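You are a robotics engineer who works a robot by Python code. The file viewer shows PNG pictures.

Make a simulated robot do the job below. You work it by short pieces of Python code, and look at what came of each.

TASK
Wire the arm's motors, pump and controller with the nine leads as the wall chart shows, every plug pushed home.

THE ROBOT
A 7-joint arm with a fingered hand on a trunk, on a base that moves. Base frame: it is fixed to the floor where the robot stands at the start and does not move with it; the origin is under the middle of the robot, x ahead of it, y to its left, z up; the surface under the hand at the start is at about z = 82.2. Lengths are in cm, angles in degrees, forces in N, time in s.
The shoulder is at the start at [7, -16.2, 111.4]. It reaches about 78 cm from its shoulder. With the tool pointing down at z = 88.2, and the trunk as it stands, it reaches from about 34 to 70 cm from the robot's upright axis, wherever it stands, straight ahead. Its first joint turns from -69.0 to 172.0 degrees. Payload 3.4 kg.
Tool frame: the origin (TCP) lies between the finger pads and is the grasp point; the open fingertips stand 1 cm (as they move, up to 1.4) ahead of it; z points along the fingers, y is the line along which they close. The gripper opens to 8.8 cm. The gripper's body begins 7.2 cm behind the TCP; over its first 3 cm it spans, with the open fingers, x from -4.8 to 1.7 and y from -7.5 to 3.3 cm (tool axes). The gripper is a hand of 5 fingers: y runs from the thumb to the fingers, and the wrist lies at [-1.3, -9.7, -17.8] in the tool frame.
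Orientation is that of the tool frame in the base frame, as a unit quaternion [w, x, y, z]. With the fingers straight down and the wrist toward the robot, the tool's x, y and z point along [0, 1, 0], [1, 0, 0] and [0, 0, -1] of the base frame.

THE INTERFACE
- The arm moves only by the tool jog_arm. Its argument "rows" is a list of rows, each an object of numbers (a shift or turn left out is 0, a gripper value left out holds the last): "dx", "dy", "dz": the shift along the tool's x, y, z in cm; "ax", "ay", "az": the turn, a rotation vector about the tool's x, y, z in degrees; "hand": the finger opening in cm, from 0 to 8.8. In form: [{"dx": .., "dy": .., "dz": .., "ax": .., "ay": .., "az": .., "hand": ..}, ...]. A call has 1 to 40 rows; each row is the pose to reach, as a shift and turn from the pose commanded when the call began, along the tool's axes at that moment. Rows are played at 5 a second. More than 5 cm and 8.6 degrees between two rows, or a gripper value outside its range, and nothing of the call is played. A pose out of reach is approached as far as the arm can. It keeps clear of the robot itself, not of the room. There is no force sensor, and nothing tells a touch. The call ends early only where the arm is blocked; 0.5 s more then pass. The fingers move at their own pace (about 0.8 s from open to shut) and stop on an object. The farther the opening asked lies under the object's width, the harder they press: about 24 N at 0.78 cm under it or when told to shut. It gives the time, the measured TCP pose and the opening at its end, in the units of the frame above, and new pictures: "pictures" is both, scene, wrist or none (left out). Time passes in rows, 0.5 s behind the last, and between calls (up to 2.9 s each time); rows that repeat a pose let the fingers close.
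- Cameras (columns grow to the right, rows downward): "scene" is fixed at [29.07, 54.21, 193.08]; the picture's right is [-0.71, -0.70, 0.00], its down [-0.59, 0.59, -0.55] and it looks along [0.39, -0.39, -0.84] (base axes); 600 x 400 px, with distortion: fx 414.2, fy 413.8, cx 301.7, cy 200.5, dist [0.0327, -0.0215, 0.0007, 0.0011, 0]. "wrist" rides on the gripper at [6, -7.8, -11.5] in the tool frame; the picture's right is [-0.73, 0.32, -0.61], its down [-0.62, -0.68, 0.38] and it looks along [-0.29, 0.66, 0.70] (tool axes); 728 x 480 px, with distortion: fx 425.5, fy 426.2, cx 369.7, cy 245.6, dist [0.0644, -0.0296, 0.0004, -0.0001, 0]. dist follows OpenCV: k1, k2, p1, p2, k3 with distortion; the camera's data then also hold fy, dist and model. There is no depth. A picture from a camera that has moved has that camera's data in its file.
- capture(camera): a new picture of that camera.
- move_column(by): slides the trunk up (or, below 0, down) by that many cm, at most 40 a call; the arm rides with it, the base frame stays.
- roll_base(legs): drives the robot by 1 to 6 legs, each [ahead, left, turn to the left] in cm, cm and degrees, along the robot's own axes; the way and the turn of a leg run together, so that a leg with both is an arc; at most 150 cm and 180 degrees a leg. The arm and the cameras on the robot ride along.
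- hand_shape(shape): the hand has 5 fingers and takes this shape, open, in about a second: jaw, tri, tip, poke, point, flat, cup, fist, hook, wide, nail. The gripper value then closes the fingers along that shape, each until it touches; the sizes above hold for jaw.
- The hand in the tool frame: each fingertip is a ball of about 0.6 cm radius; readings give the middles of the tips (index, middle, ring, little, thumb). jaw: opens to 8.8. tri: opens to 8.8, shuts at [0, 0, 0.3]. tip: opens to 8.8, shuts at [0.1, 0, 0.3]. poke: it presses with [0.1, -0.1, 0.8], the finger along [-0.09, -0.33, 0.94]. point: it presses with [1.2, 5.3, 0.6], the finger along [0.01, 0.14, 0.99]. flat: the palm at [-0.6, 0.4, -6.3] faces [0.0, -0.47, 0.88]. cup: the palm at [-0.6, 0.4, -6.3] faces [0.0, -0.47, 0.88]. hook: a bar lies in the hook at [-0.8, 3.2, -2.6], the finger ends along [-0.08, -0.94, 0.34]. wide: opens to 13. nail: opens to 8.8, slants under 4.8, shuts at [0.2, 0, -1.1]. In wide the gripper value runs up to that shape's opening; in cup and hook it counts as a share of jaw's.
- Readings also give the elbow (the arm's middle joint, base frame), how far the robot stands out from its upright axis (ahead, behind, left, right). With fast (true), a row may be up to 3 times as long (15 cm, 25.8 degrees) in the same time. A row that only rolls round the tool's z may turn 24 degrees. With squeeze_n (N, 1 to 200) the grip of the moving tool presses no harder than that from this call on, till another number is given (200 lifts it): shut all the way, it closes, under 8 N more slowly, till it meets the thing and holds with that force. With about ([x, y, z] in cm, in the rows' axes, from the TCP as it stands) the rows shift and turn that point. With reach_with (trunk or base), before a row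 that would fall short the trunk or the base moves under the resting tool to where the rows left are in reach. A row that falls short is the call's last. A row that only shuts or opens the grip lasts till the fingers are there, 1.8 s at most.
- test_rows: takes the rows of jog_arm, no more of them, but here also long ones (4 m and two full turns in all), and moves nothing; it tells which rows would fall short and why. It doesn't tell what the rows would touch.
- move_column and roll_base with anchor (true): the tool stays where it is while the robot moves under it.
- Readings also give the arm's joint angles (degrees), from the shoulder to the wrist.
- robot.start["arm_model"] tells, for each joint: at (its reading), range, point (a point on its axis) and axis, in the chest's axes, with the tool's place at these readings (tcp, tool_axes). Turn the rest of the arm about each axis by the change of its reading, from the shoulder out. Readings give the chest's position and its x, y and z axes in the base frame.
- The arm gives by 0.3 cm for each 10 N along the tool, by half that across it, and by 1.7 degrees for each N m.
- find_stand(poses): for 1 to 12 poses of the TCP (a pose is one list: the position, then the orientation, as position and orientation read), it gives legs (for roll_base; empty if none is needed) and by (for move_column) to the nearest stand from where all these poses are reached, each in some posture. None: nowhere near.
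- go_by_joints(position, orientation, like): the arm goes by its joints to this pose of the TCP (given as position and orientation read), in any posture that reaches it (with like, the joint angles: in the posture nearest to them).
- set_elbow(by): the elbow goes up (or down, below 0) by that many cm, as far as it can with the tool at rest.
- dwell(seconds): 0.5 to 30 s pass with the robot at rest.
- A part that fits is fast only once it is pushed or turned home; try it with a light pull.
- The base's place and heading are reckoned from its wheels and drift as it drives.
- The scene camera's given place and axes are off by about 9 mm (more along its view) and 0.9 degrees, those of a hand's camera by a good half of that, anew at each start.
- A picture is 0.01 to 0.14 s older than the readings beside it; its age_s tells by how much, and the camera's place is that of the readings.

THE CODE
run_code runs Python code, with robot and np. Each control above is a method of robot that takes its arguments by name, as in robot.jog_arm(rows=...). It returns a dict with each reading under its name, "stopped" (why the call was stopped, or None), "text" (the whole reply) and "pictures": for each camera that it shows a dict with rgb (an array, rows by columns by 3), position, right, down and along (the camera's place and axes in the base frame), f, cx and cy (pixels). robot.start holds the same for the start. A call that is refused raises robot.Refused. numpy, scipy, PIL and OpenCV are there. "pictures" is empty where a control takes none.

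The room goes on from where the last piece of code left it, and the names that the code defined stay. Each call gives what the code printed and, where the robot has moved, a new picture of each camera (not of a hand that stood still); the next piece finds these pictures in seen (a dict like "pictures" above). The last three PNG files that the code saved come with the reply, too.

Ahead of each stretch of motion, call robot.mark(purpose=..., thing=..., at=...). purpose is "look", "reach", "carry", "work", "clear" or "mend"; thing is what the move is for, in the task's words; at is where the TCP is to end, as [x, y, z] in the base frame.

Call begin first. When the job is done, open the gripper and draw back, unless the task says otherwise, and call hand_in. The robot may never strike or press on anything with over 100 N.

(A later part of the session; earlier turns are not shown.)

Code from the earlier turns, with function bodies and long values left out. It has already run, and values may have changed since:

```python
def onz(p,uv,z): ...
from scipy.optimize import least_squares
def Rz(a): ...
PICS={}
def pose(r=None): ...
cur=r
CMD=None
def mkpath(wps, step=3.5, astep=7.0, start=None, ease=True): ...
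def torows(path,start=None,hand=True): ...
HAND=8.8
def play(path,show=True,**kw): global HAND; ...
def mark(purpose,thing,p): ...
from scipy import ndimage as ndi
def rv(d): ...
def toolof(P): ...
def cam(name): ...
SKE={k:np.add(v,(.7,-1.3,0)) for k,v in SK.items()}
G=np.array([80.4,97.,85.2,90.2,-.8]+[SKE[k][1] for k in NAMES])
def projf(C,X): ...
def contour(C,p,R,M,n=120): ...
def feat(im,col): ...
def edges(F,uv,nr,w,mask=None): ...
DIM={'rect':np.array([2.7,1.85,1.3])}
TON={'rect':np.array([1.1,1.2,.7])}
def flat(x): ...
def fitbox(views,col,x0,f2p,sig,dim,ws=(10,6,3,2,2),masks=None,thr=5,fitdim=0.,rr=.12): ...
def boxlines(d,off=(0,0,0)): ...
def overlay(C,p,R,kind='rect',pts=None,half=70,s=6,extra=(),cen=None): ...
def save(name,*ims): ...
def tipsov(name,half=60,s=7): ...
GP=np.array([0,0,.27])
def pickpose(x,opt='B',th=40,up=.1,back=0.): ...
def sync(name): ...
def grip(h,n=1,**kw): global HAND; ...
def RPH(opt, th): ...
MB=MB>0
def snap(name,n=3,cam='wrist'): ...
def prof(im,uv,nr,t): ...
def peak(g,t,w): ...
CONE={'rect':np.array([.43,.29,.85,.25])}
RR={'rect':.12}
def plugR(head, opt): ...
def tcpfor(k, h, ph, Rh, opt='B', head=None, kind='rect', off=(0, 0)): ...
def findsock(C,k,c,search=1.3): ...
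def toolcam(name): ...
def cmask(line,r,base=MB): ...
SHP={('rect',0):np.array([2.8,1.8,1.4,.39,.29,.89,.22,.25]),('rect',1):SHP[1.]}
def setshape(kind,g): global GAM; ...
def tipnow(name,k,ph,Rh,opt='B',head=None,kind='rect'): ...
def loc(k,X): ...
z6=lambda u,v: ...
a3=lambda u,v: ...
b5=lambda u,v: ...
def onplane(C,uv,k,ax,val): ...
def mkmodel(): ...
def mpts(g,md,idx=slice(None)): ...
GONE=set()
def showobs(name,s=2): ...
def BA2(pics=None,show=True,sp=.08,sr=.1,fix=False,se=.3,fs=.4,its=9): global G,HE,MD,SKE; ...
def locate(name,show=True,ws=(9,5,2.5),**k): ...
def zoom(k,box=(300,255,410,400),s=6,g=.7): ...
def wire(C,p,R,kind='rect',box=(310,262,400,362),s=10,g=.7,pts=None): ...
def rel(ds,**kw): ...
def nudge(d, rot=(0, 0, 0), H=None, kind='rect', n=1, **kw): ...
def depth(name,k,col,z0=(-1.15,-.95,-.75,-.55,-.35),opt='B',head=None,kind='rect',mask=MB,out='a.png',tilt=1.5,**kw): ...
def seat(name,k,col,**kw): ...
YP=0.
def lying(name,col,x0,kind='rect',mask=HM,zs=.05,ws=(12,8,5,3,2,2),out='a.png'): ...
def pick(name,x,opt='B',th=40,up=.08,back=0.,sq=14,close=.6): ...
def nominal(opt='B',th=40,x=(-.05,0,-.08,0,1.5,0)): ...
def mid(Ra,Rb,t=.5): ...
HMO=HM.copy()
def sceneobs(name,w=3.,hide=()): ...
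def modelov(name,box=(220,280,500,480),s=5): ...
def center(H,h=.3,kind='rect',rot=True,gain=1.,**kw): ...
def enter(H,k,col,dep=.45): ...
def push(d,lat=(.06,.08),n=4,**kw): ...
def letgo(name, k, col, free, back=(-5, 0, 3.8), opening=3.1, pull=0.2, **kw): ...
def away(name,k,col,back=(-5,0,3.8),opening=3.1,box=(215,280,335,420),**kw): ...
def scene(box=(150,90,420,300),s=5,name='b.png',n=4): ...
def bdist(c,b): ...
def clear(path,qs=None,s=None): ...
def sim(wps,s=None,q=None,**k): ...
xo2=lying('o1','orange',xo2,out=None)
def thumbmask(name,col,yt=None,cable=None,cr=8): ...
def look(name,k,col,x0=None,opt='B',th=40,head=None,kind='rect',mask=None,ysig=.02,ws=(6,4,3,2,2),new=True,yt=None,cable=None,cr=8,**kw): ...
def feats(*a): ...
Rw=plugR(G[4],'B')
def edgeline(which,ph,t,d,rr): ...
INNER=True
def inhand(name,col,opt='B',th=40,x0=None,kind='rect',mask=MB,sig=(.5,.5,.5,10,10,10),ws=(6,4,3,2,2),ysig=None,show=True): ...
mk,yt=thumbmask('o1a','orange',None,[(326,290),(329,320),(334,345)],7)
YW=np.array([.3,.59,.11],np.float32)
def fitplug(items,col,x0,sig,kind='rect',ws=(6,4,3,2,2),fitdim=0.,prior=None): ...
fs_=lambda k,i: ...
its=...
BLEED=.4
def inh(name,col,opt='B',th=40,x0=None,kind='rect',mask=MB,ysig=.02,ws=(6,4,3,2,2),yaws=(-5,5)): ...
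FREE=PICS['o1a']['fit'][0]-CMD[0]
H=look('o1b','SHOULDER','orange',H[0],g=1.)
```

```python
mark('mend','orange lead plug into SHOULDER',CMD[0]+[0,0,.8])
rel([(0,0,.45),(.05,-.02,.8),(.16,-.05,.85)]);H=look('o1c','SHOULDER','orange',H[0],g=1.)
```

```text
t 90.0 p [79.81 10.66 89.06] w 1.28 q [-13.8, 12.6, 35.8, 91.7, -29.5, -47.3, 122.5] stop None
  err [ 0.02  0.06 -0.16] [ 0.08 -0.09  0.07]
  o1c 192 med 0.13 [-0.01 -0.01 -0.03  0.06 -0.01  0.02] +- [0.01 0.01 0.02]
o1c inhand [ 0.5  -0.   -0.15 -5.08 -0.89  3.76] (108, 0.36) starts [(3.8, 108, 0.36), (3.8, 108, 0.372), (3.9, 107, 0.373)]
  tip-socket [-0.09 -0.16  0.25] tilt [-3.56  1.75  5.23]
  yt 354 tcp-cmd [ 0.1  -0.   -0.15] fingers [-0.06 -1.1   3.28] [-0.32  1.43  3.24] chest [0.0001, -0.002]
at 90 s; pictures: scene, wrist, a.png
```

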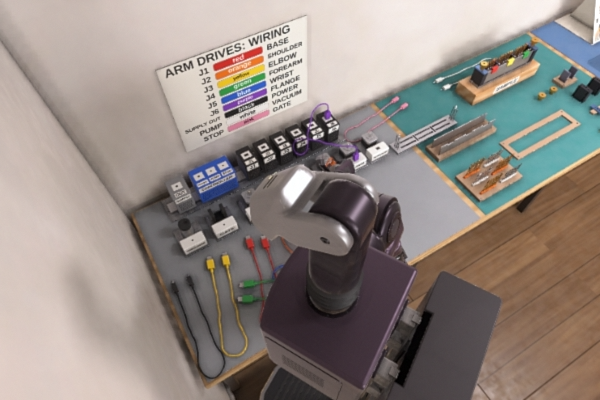

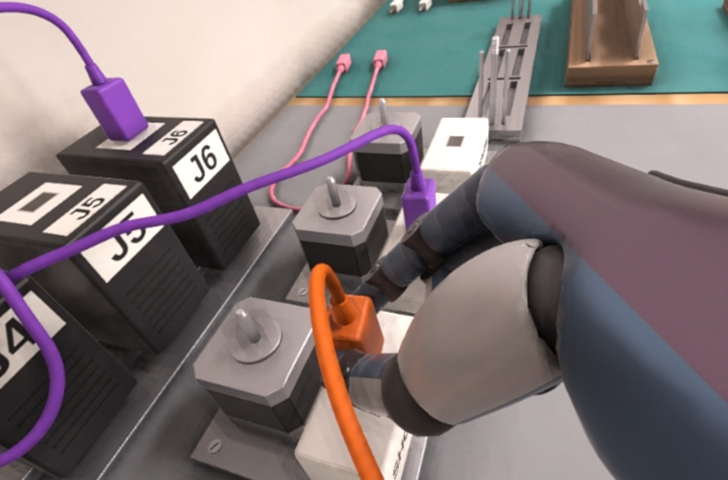

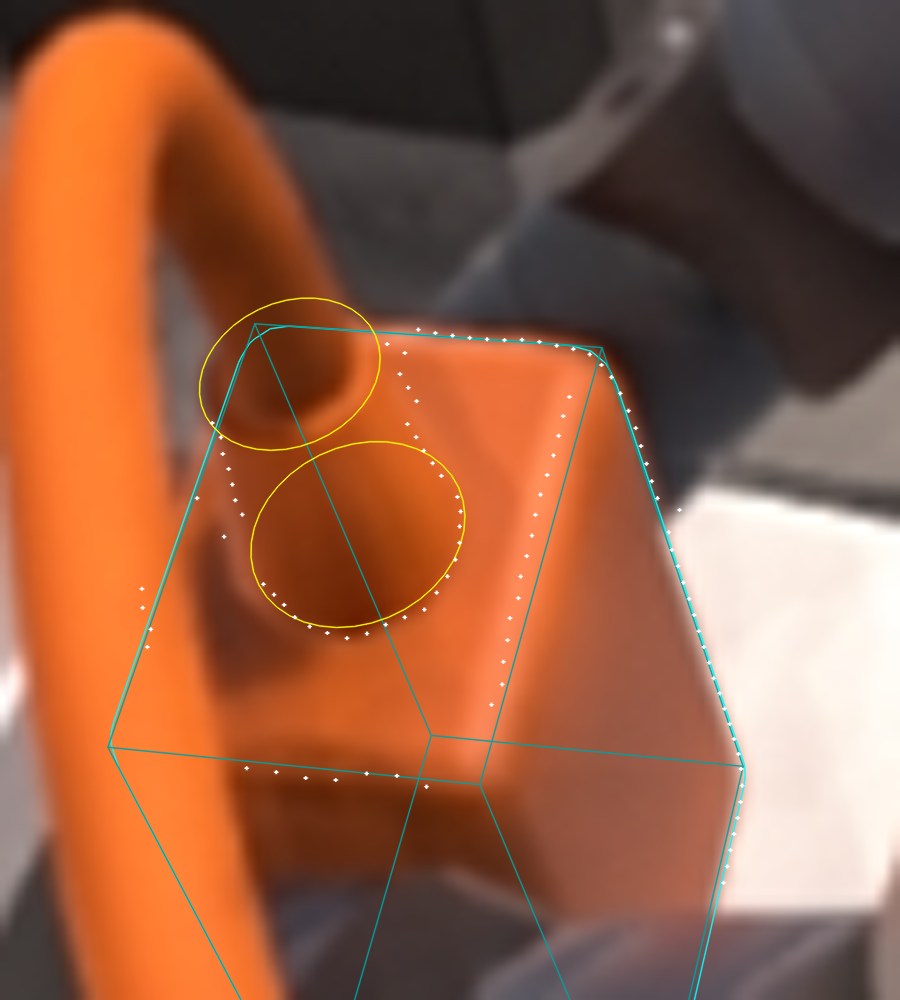

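```python
H=list(H);H[4]=H[4]*.7;center(H,.33);H=look('o1d','SHOULDER','orange',H[0],g=1.)
```

```text
t 90.9 p [79.98 10.79 89.11] w 1.24 q [-11.8, 11.2, 37.1, 92.0, -29.6, -49.6, 123.9] stop None
  err [ 0.17  0.14 -0.19] [ 0.32  0.03 -0.04]
  o1d 187 med 0.13 [-0.03 -0.07 -0.03  0.06 -0.03  0.02] +- [0.01 0.01 0.02]
o1d inhand [ 0.44 -0.02 -0.21 -1.37  0.65  1.67] (106, 0.309) starts [(1.7, 106, 0.309), (1.7, 104, 0.318), (1.7, 106, 0.309)]
  tip-socket [0.13 0.19 0.4 ] tilt [ 1.22 -0.82 -2.31]
  yt 350 tcp-cmd [ 0.12  0.08 -0.14] fingers [-0.09 -0.98  3.32] [0.03 1.57 3.39] chest [0.0, -0.002]
at 91 s; pictures: scene, wrist, a.png
```

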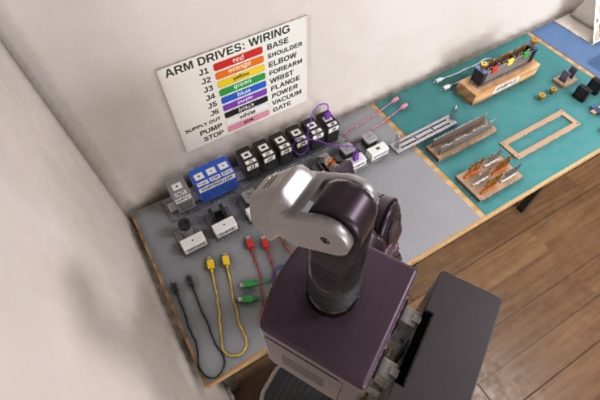

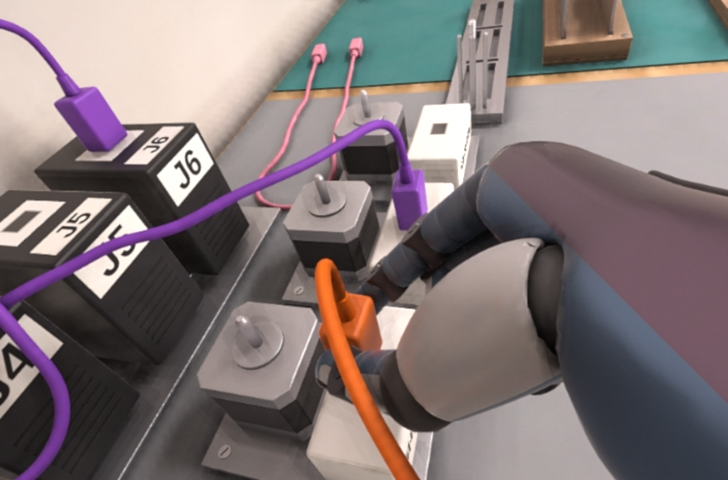

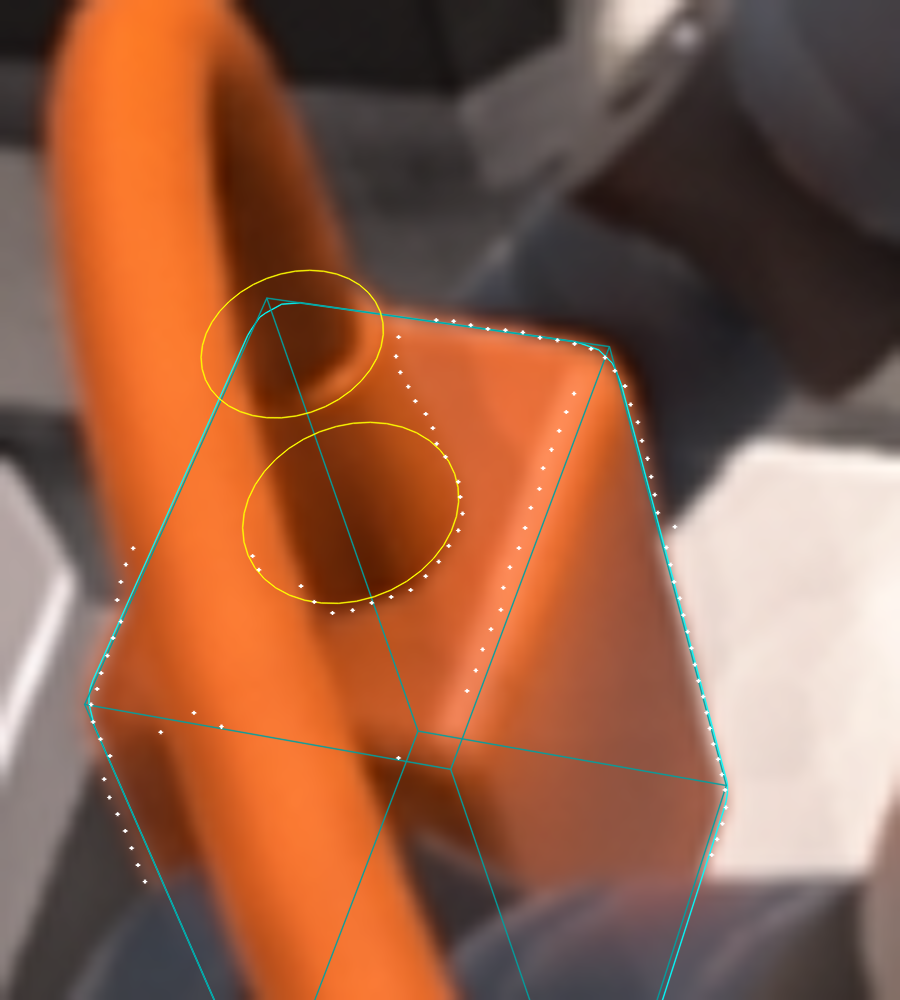

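```python
FREE=PICS['o1d']['fit'][0]-CMD[0]
enter(H,'SHOULDER','orange',dep=.55);H=look('o1e','SHOULDER','orange',H[0],g=1.);print(PICS['o1e']['fit'][0]-CMD[0]-FREE)
```

```text
t 92.4 p [79.74 10.48 88.38] w 1.25 q [-12.3, 12.1, 36.0, 89.8, -30.6, -48.2, 126.8] stop None
  err [0.06 0.02 0.04] [ 0.23 -0.13 -0.11]
  o1e 171 med 0.11 [ 0.01 -0.02 -0.02  0.01 -0.04  0.09] +- [0.01 0.01 0.01]
o1e inhand [ 0.29 -0.04 -0.22  0.03  1.46  2.82] (112, 0.413) starts [(2.8, 112, 0.413), (2.8, 112, 0.426), (3.1, 110, 0.393)]
  tip-socket [ 0.05 -0.13 -0.25] tilt [-0.08 -1.71 -3.7 ]
  yt 349 tcp-cmd [ 0.13 -0.    0.02] fingers [-0.21 -1.26  2.53] [-0.03  1.23  2.65] chest [-0.0002, -0.0017]
[ 0.01 -0.08  0.15]
at 92 s; pictures: scene, wrist, a.png
```

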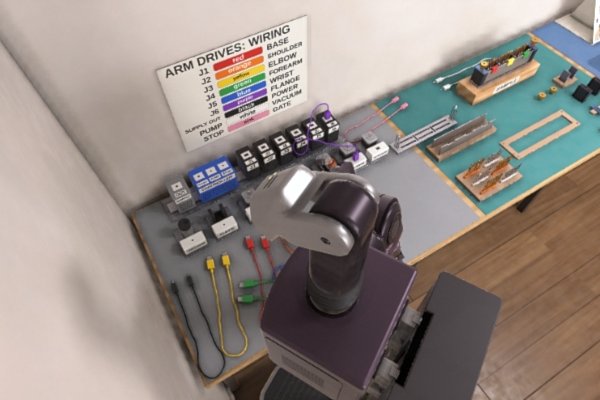

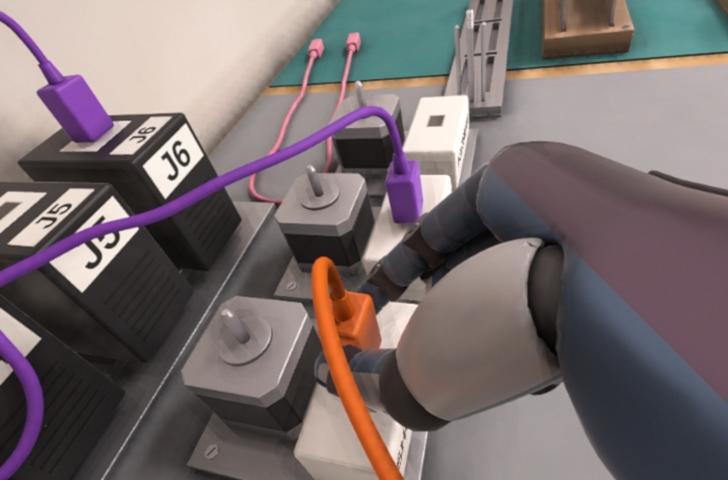

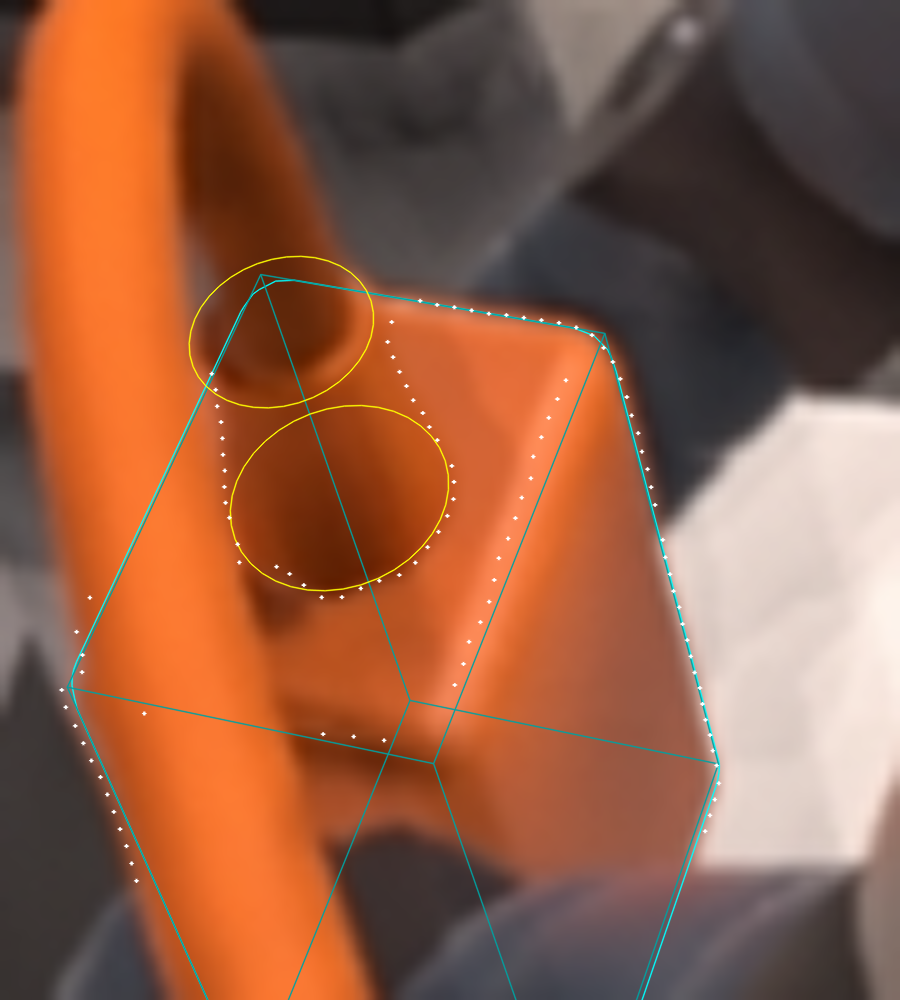

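```python
def push(d,lat=(.04,.08),n=6,twist=0,**kw):
    p,R=CMD;return play([(p+np.array([lat[0],lat[1],-1])*d*t,Rz(twist*min(1,2*t))@R,0.) for t in np.arange(1,n+1)/n],squeeze_n=200,**kw)
def depth(name,k,col,z0=(-1.1,-.9,-.7),opt='B',head=None,kind='rect',mask='auto',out='a.png',tilt=5,**kw):
    C=cam(name);Rw=plugR(G[4] if head is None else head,opt);setshape(kind,0);L=DIM[kind][0]/2+TON[kind][0]
    if isinstance(mask,str): mask=thumbmask(name,col)[0]
    f=lambda x:(SKE[k]+x[:3]-(rv(x[3:])@Rw)[:,0]*L,rv(x[3:])@Rw);o=[]
    for z in z0:
        x,sh,qq,pts,sd=fitplug([(C,f,mask)],col,[0,0,z,0,0,0],[.015,.015,1,tilt*.4,tilt*.4,1. if kind=='rect' else 10],kind,ws=(4,3,2));o.append((-qq[0]/(1+qq[1]),x,qq,pts))
    _,x,qq,pts=min(o,key=lambda a:a[0]);print(name,k,'seated',x,qq,[(round(float(a[1][2]),2),a[2]) for a in o])
    if out: save(out,wire(C,*f(x),kind,pts=pts[0],**kw))
    return x
def seat(name,k,col,**kw):
    snap(name);locate(name);p,R=PICS[name].get('fit') or toolof(PICS[name]);T=PICS[name]['tips'];print('  load',p-CMD[0]-FREE,'fingers',p+R@T[0]-SKE[k],p+R@T[4]-SKE[k],'chest',cur['chest axes'][2][:2])
    return depth(name,k,col,**kw)
push(1.9,twist=2);seat('o1f','SHOULDER','orange',g=1.)
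```

```text
t 94.2 p [79.85 10.45 87.15] w 1.09 q [-12.2, 12.5, 36.0, 85.8, -31.5, -43.2, 128.0] stop None
  err [ 0.1  -0.16  0.71] [ 0.24 -0.65  0.17]
  o1f 154 med 0.10 [-0.01  0.   -0.05 -0.07 -0.07  0.05] +- [0.01 0.01 0.01]
  load [-0.01 -0.28  0.79] fingers [-0.11 -1.29  1.27] [0.03 1.04 1.66] chest [-0.0017, -0.0004]
o1f SHOULDER seated [-0.01 -0.   -0.75 -0.92 -2.04 -1.62] (91, 0.873) [(-0.79, (85, 0.912)), (-0.75, (91, 0.873)), (-0.86, (64, 0.828))]
at 94 s; pictures: scene, wrist, a.png
```

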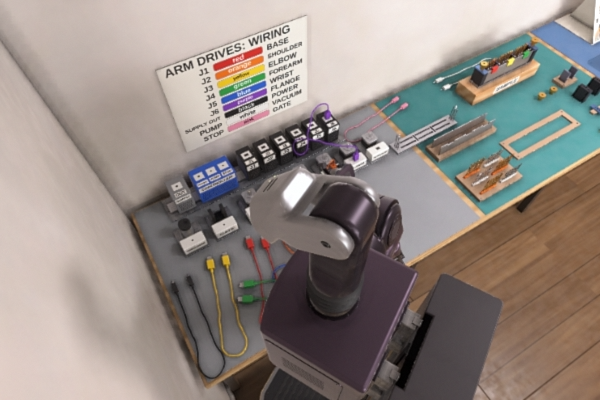

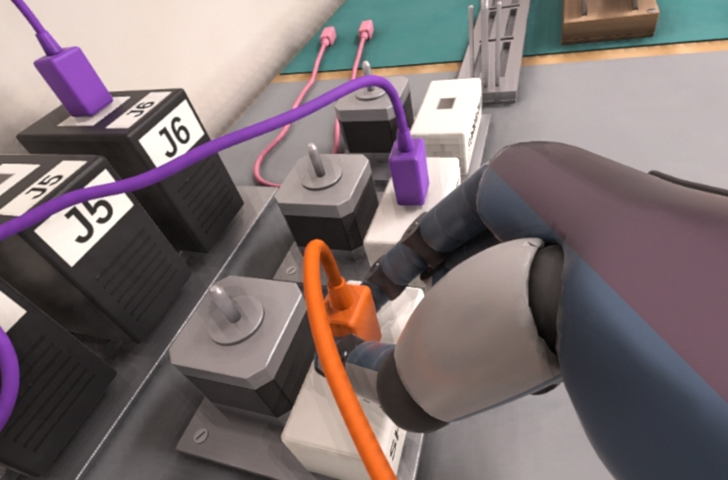

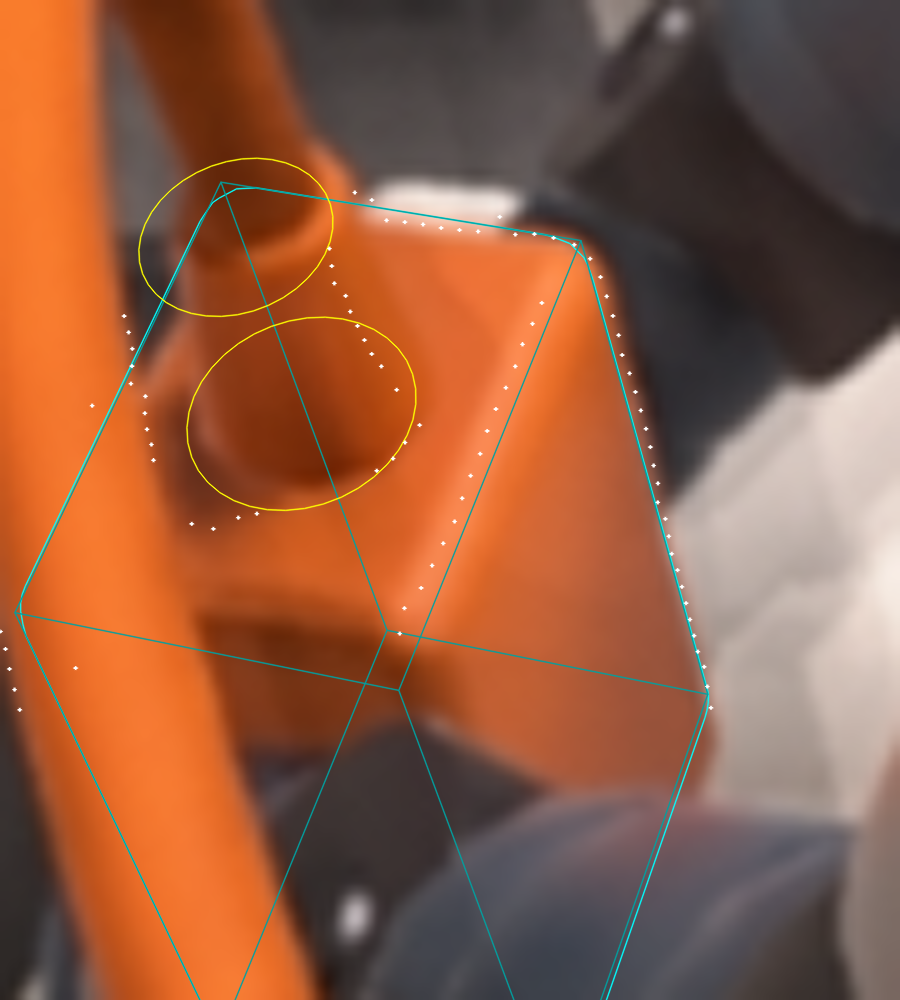

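```python
def depth(name,k,col,z0=(-1.1,-.85),opt='B',head=None,kind='rect',mask='auto',out='a.png',tilt=6,leans=(0,3.5,-3),**kw):
    C=cam(name);Rw=plugR(G[4] if head is None else head,opt);setshape(kind,0);L=DIM[kind][0]/2+TON[kind][0]
    if isinstance(mask,str): mask=thumbmask(name,col)[0]
    # the plug leans about a point half way down the tongue
    f=lambda x:(SKE[k]+x[:3]+[0,0,.5]-(rv(x[3:])@Rw)[:,0]*(L-.5),rv(x[3:])@Rw);o=[]
    for z in z0:
      for a in leans:
        x,sh,qq,pts,sd=fitplug([(C,f,mask)],col,[0,0,z,a,0,0],[.015,.015,1,tilt*.4,tilt*.4,1. if kind=='rect' else 10],kind,ws=(5,3,2));o.append((-qq[0]/(1+qq[1]),x,qq,pts))
    _,x,qq,pts=min(o,key=lambda a:a[0]);print(name,k,'seated',x,qq,[(round(float(a[1][2]),2),a[2][0],a[2][1]) for a in o])
    if out: save(out,wire(C,*f(x),kind,pts=pts[0],**kw))
    return x
depth('o1f','SHOULDER','orange',g=1.)
```

```text
o1f SHOULDER seated [-0.01 -0.   -1.15  4.72  0.25 -0.34] (100, 0.353) [(-0.6, 82, 0.783), (-1.15, 100, 0.354), (-0.97, 63, 0.541), (-0.77, 91, 0.877), (-1.15, 100, 0.353), (-0.58, 82, 0.649)]
at 94 s; pictures: a.png
```

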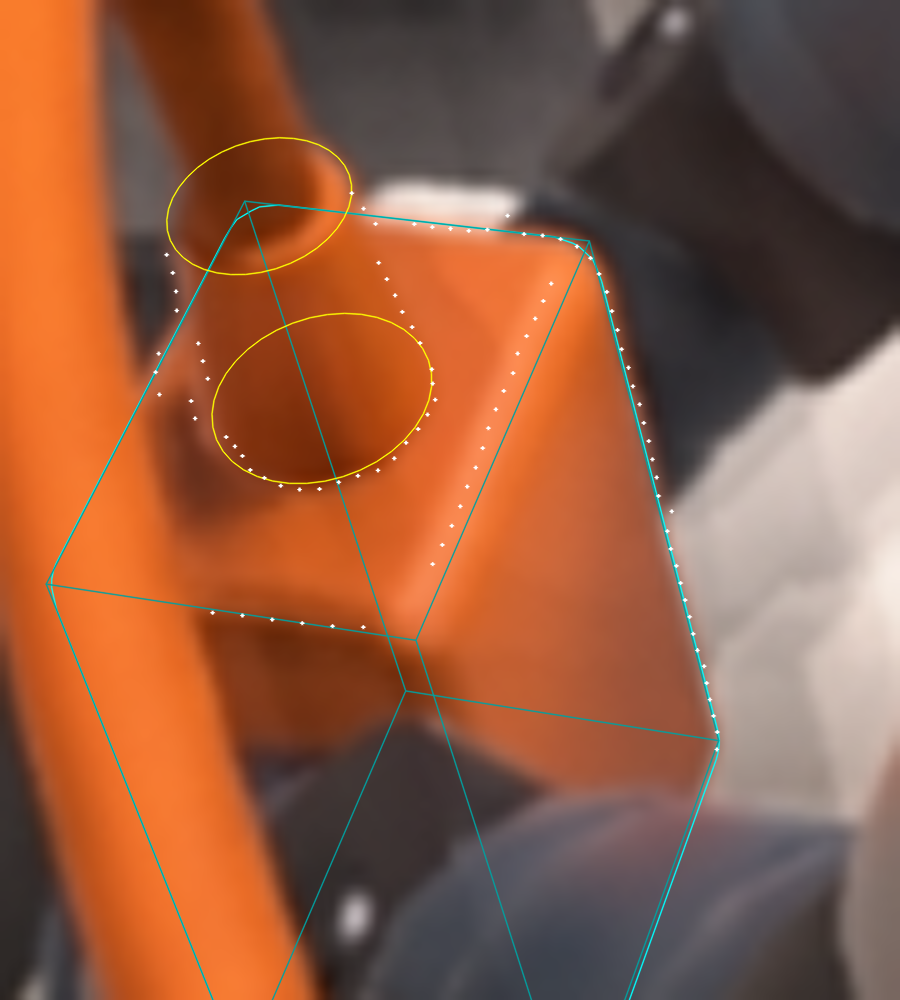

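```python
def finish(name,k,col,lean=(0,0),pull=.22,back=(-5,0,3.8),opening=3.1,box=(215,280,335,420),omask=None,**kw):
    pm=(PICS[name].get('fit') or toolof(PICS[name]))[0];p,R=CMD;p1=pm-FREE+[lean[0],lean[1],.15];p2=p1+[0,0,pull];back=np.array(back,float)
    play([((p+p1)/2,R,HAND),(p1,R,HAND),(p2,R,HAND)]);print('  pull',pose()[0]-p2-FREE)
    mark('clear',col+' lead plug',p2+back)
    play([(p2,R,opening),(p2+back*.2,R,opening),(p2+back*.55,R,opening),(p2+back,R,opening)]);GONE.add(k)
    return seat(name+'z',k,col,z0=(-1.1,-.9),mask=HMO if omask is None else omask,box=box,s=8,leans=(0,3),**kw)
finish('o1f','SHOULDER','orange',lean=(0,.14),g=1.)
```

```text
t 95.3 p [79.91 10.5  87.4 ] w 1.03 q [-13.2, 13.1, 35.1, 87.8, -29.9, -45.7, 127.4] stop None
  err [ 0.17  0.03 -0.21] [ 0.51  0.15 -0.02]
  pull [ 0.05 -0.05 -0.07]
t 97.3 p [74.96 10.42 91.36] w 3.36 q [-25.0, 12.0, 35.0, 104.8, -24.1, -53.3, 127.2] stop None
  err [ 0.21 -0.05 -0.05] [ 0.51  0.15 -0.02]
  o1fz 140 med 0.10 [-0.05 -0.02 -0.11  0.05 -0.11 -0.01] +- [0.02 0.02 0.02]
  load [-0.01 -0.2   0.07] fingers [-5.29 -2.45  5.36] [-5.19  1.89  5.66] chest [-0.0002, -0.0018]
o1fz SHOULDER seated [ 0.    0.   -1.1   1.81 -0.42 -0.11] (177, 0.25) [(-1.1, 177, 0.26), (-1.1, 176, 0.245), (-1.1, 177, 0.25), (-1.1, 176, 0.248)]
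at 97 s; pictures: scene, wrist, a.png
```

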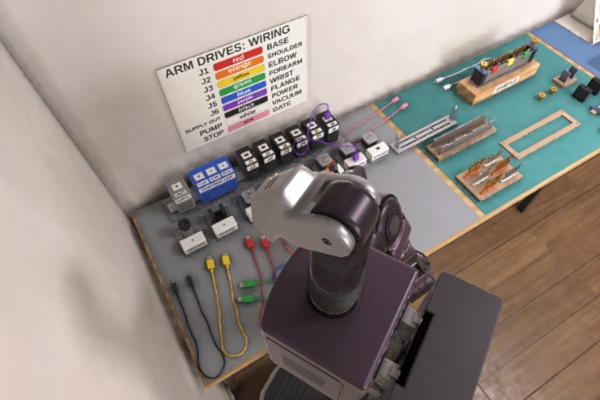

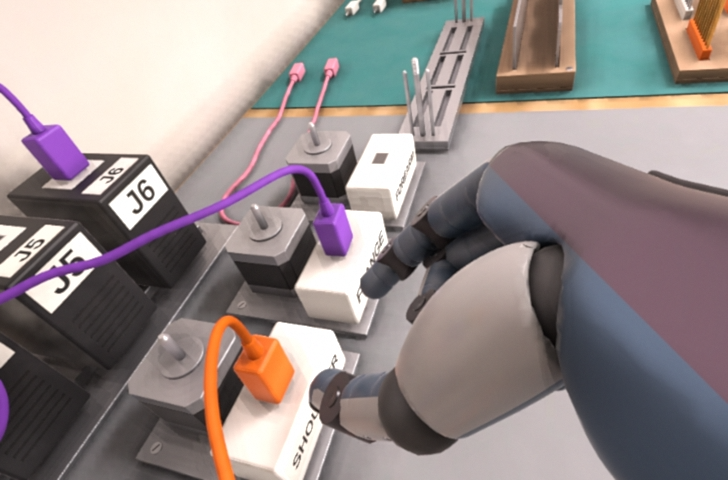

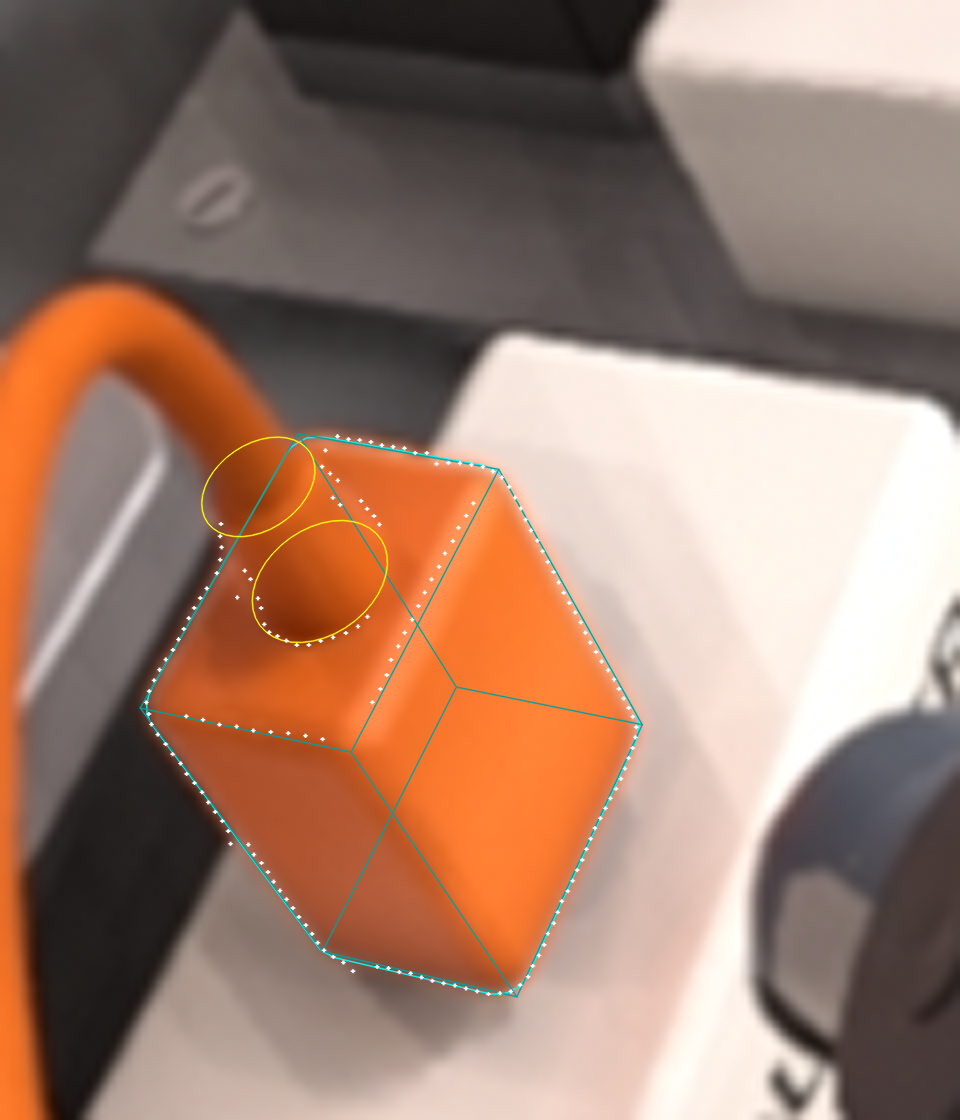

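```python
def reach(x,col,via,opt='B',th=40,h=3.,up=-.03,back=.1,opening=3.0,dry=False,step=4.2,hi=(-1.5,-.5,8)):
    p,R=pickpose(x,opt,th,up,back);R1=CMD[1]
    wp=[(v[0],v[1] if isinstance(v[1],np.ndarray) else mid(R1,R,v[1])) for v in via]+[(p+hi,mid(R1,R,.95) if not(via and isinstance(via[-1][1],np.ndarray)) else R,opening),(p+[0,0,h+.6],R,opening),(p+[0,0,h],R,opening)]
    sim(wp+[(p,R)],step=step,astep=7.5);path=mkpath(wp+[(p,R)],step,7.5);t=robot.test_rows(rows=torows(path[:40],hand=False))['text'].split('\n')[0];print(t)
    if dry or not t.startswith('every'): return False
    mark('reach',col+' lead plug',p);return play(soft(mkpath(wp,step,7.5)))
def soft(path):
    # a slow last row, so that the arm settles
    (p0,R0_,h0),(p1,R1,h1)=path[-2:];return path[:-1]+[(p0+(p1-p0)*.7,mid(R0_,R1,.85),h1),(p0+(p1-p0)*.93,R1,h1),(p1,R1,h1)]
sync('o1fz')
if reach(xo2,'orange',[((70,13,96),.12),((67,24,97),.55)]):
    snap('o2');xo2=lying('o2','orange',xo2)
```

```text
sim: 25 rows worst 0.0 0.0 min margin 10.6 max step 8.0 end [-23.  47. -30. 108. -36. -47.  39.] -87
clear: {'table': (1.6, 'thb2', 24)}
every row is in reach
t 102.8 p [69.28 33.13 85.98] w 2.89 q [-25.8, 47.2, -25.4, 114.6, -31.8, -49.9, 31.8] stop None
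  err [ 0.01  0.16 -0.25] [-0.51 -0.17  0.1 ]
o2 orange [ 71.65  31.71  83.06 -40.6 ] (13, 0.326) [0.08 0.02 0.02 1.64]
at 103 s; pictures: scene, wrist, a.png
```

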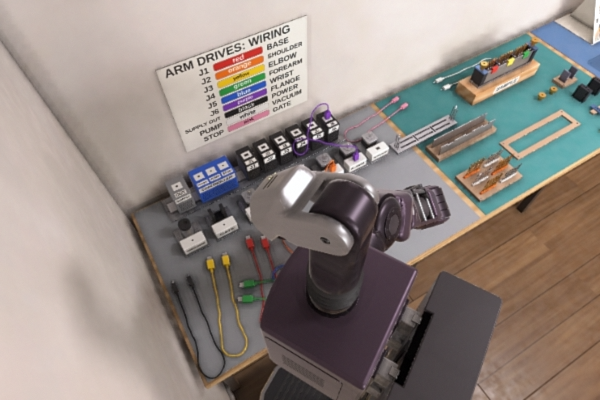

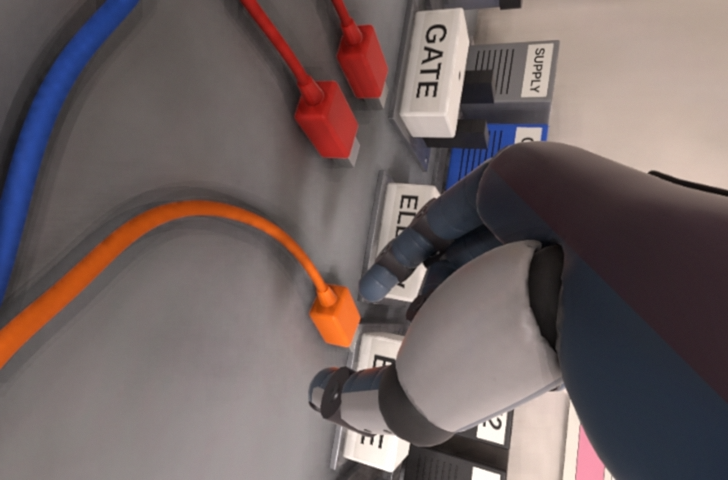

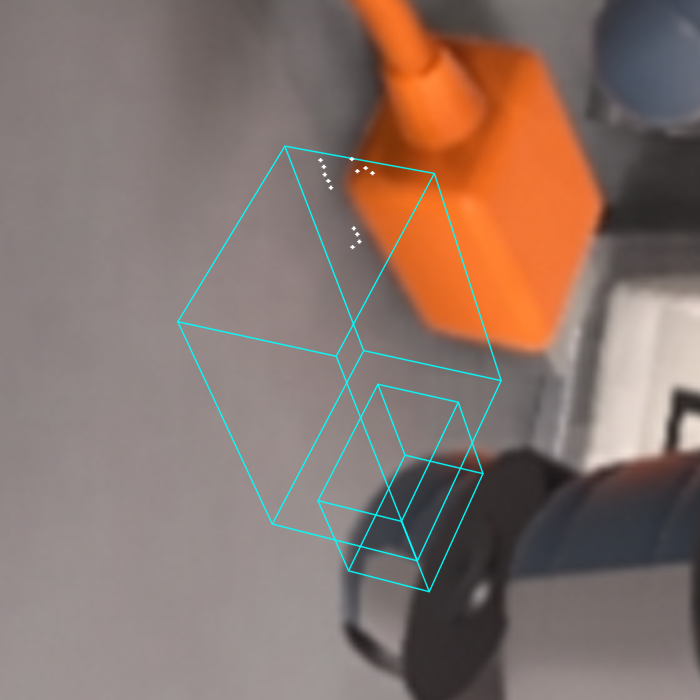

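```python
def lying(name,col,x0=None,uv=None,kind='rect',mask=None,zs=.05,ws=(10,6,4,3,2),out='a.png',yaws=(0,),z=83.03):
    setshape(kind,0);C=cam(name);c=[]
    for y in yaws:
        x00=np.array(x0,float) if uv is None else np.r_[onz(C,uv,z),x0]
        x00[3]+=y;x,sh,qq,pts,sd=fitplug([(C,flat,mask)],col,x00,[1,1,zs,15],kind,ws=ws);c.append((qq[0]/(1+qq[1]),x,qq,pts,sd))
    _,x,qq,pts,sd=max(c,key=lambda a:a[0]);print(name,col,x,qq,sd,[(round(float(a[1][3])),a[2]) for a in c])
    if out: save(out,overlay(C,*flat(x),kind,pts=pts[0],half=70,s=6))
    return x
xo2=lying('o2','orange',-35,uv=(335,317),yaws=(-15,0,15))
xr1=lying('o2','red',-12,uv=(327,121),yaws=(-10,0,10),out=None);xr2=lying('o2','red',-12,uv=(362,62),yaws=(-10,0,10),out=None)
```

```text
o2 orange [ 74.15  32.99  82.9  -30.86] (158, 0.218) [0.03 0.   0.01 0.21] [(-31, (158, 0.223)), (-31, (158, 0.218)), (-31, (158, 0.22))]
o2 red [ 70.02  40.81  82.98 -12.94] (145, 0.238) [0.02 0.01 0.01 0.24] [(-13, (145, 0.238)), (-13, (145, 0.253)), (-13, (145, 0.241))]
o2 red [ 72.41  44.62  82.95 -11.95] (151, 0.272) [0.03 0.02 0.01 0.36] [(-12, (151, 0.272)), (-12, (151, 0.275)), (-12, (152, 0.302))]
at 103 s; pictures: a.png
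```

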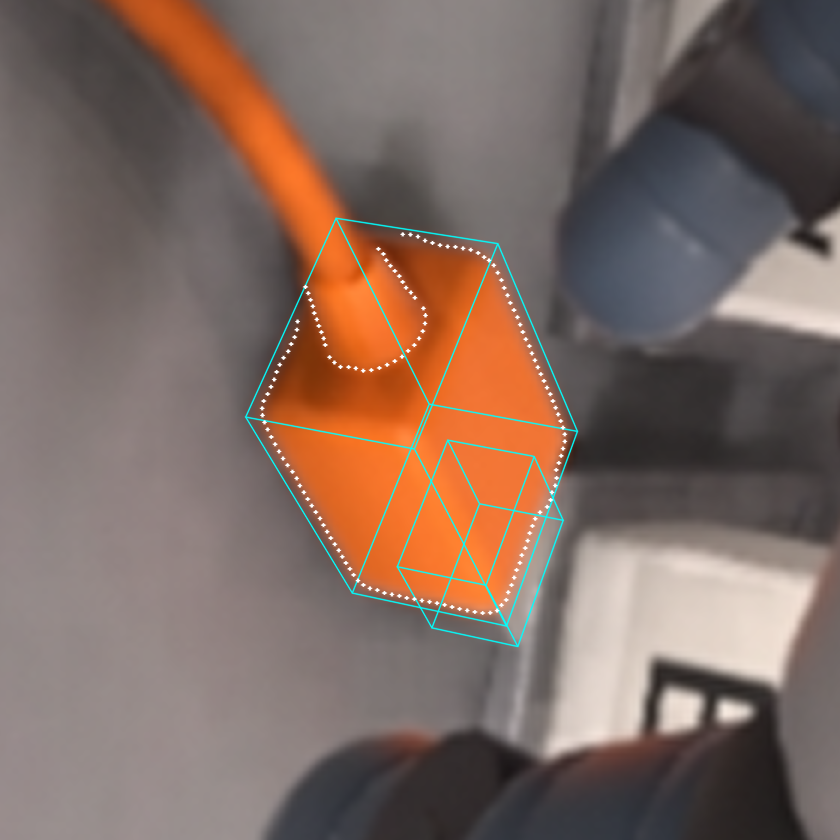

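```python
def pick(name,x,opt='B',th=40,up=-.03,back=.1,sq=14,close=.6,pre=()):
    sync(name);p,R=pickpose(x,opt,th,up,back);wp=list(pre)+[(p+[0,0,1.7],R),(p+[0,0,.5],R),(p,R)];mark('reach','plug',p) if False else None
    play(soft(mkpath(wp,2.,6)));grip(close,squeeze_n=sq)
def grabbed(name,col,opt='B',th=40,kind='rect',**kw):
    snap(name);mask,yt=thumbmask(name,col,**kw);h=inh(name,col,opt,th,np.array([.15,0,-.05,0,0,0]),kind,mask,ws=(9,6,4,3,2));save('b.png',wire(toolcam(name),h[1],h[2],kind,pts=h[3],g=1.));return h
def carry(k,col,H,via,opt='B',th=40,h=.65,head=None,kind='rect',dry=False,lift=2.5,app=(-2.5,.5,2.5),step=3.8):
    p,R=CMD;ps,Rs=tcpfor(k,h,H[1],RPH(opt,th)@rv([0,H[0][4],0]),opt,head,kind)
    wp=[(p+[0,0,lift],R)]+[(v[0],v[1] if isinstance(v[1],np.ndarray) else mid(R,Rs,v[1])) for v in via]+[(ps+app,Rs),(ps+[0,0,.7],Rs),(ps,Rs)]
    sim(wp,step=step,astep=7.5);path=soft(mkpath(wp,step,7.5));t=robot.test_rows(rows=torows(path[:40],hand=False))['text'].split('\n')[0];print(t)
    if dry or not t.startswith('every'): return False
    mark('carry',col+' lead plug to '+k,ps);return play(path)
mark('reach','orange lead plug',pickpose(xo2)[0])
pick('o2',xo2);H=grabbed('o2g','orange')
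carry('J2','orange',H,[((73,31,93),.3),((82,28,99),.75)],dry=True)
```

```text
t 104.5 p [73.95 33.12 83.09] w 3.11 q [-17.5, 48.8, -28.6, 101.1, -30.9, -35.2, 32.9] stop None
  err [ 0.04 -0.01  0.01] [ 0.04 -0.31 -0.14]
t 105.3 p [73.92 33.25 83.14] w 1.54 q [-17.5, 48.7, -28.6, 101.2, -30.9, -35.1, 32.9] stop None
  tips [-0.01, 1.34, 0.34] [0.02, -1.29, 0.27]
o2g inhand [ 0.16  0.01 -0.03 -0.15  0.22 -0.35] (105, 0.213) starts [(-0.4, 104, 0.23), (-0.5, 105, 0.221), (-0.3, 105, 0.213)]
sim: 26 rows worst 0.0 0.0 min margin 0.0 max step 9.0 end [ 20.  30. -10.  69. -27. -73. 145.] -39
clear: {'drives': (2.6, 'lit', 25)}
every row is in reach
at 105 s; pictures: scene, wrist, b.png
```

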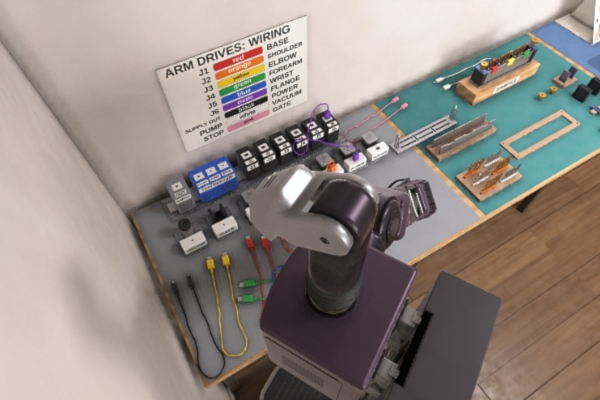

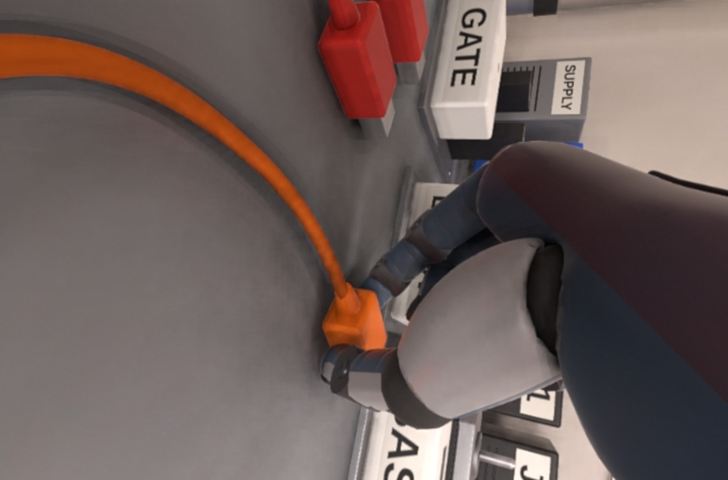

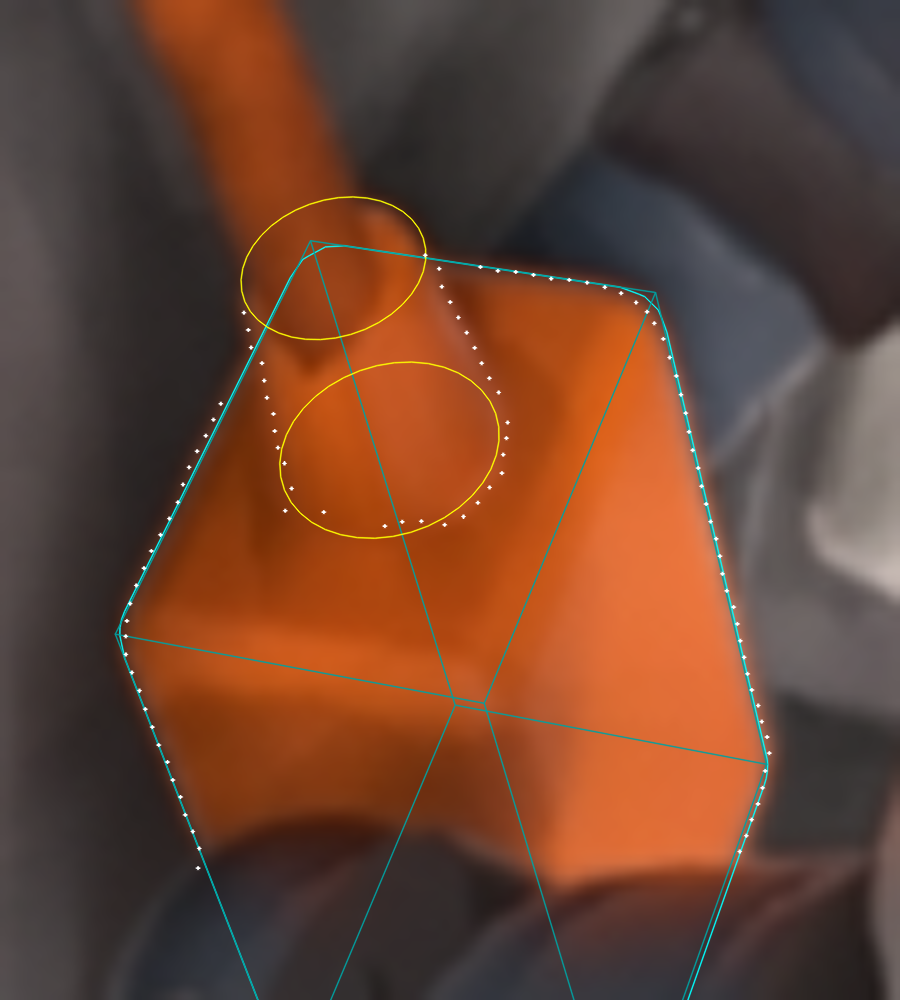

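```python
carry('J2','orange',H,[((73,31,93),.3),((82,28,99),.75)])
H=look('o2a','J2','orange',H[0],g=1.)
print(H)
```

```text
sim: 26 rows worst 0.0 0.0 min margin 0.0 max step 9.0 end [ 20.  30. -10.  69. -27. -73. 145.] -39
clear: {'drives': (2.6, 'lit', 25)}
every row is in reach
t 111.8 p [96.05 26.29 94.65] w 1.23 q [21.2, 12.2, 19.3, 70.4, -46.8, -60.6, 126.9] stop None
  err [-0.01 -0.07 -0.08] [-0.14  0.   -0.08]
  o2a 133 med 0.17 [ 0.05 -0.06 -0.05  0.02  0.01 -0.01] +- [0.01 0.01 0.02]
o2a inhand [ 0.28 -0.03 -0.11 -2.42  6.5   5.  ] (93, 0.201) starts [(4.7, 94, 0.219), (4.7, 94, 0.222), (5.0, 93, 0.201)]
  tip-socket [ 0.37 -0.35  0.52] tilt [-5.2  -6.19  2.4 ]
  yt 350 tcp-cmd [ 0.02 -0.17 -0.04] fingers [ 0.13 -1.38  3.3 ] [-0.13  1.19  3.24] chest [0.001, -0.0016]
(array([ 0.28, -0.03, -0.11, -2.42,  6.5 ,  5.  ]), array([-0.14, -0.03,  0.53]), array([[-0.68,  0.09, -0.72],
       [ 0.08,  1.  ,  0.05],
       [ 0.72, -0.03, -0.69]]), array([ 0.37, -0.35,  0.52]), array([-5.2 , -6.19,  2.4 ]))
at 112 s; pictures: scene, wrist, a.png
```

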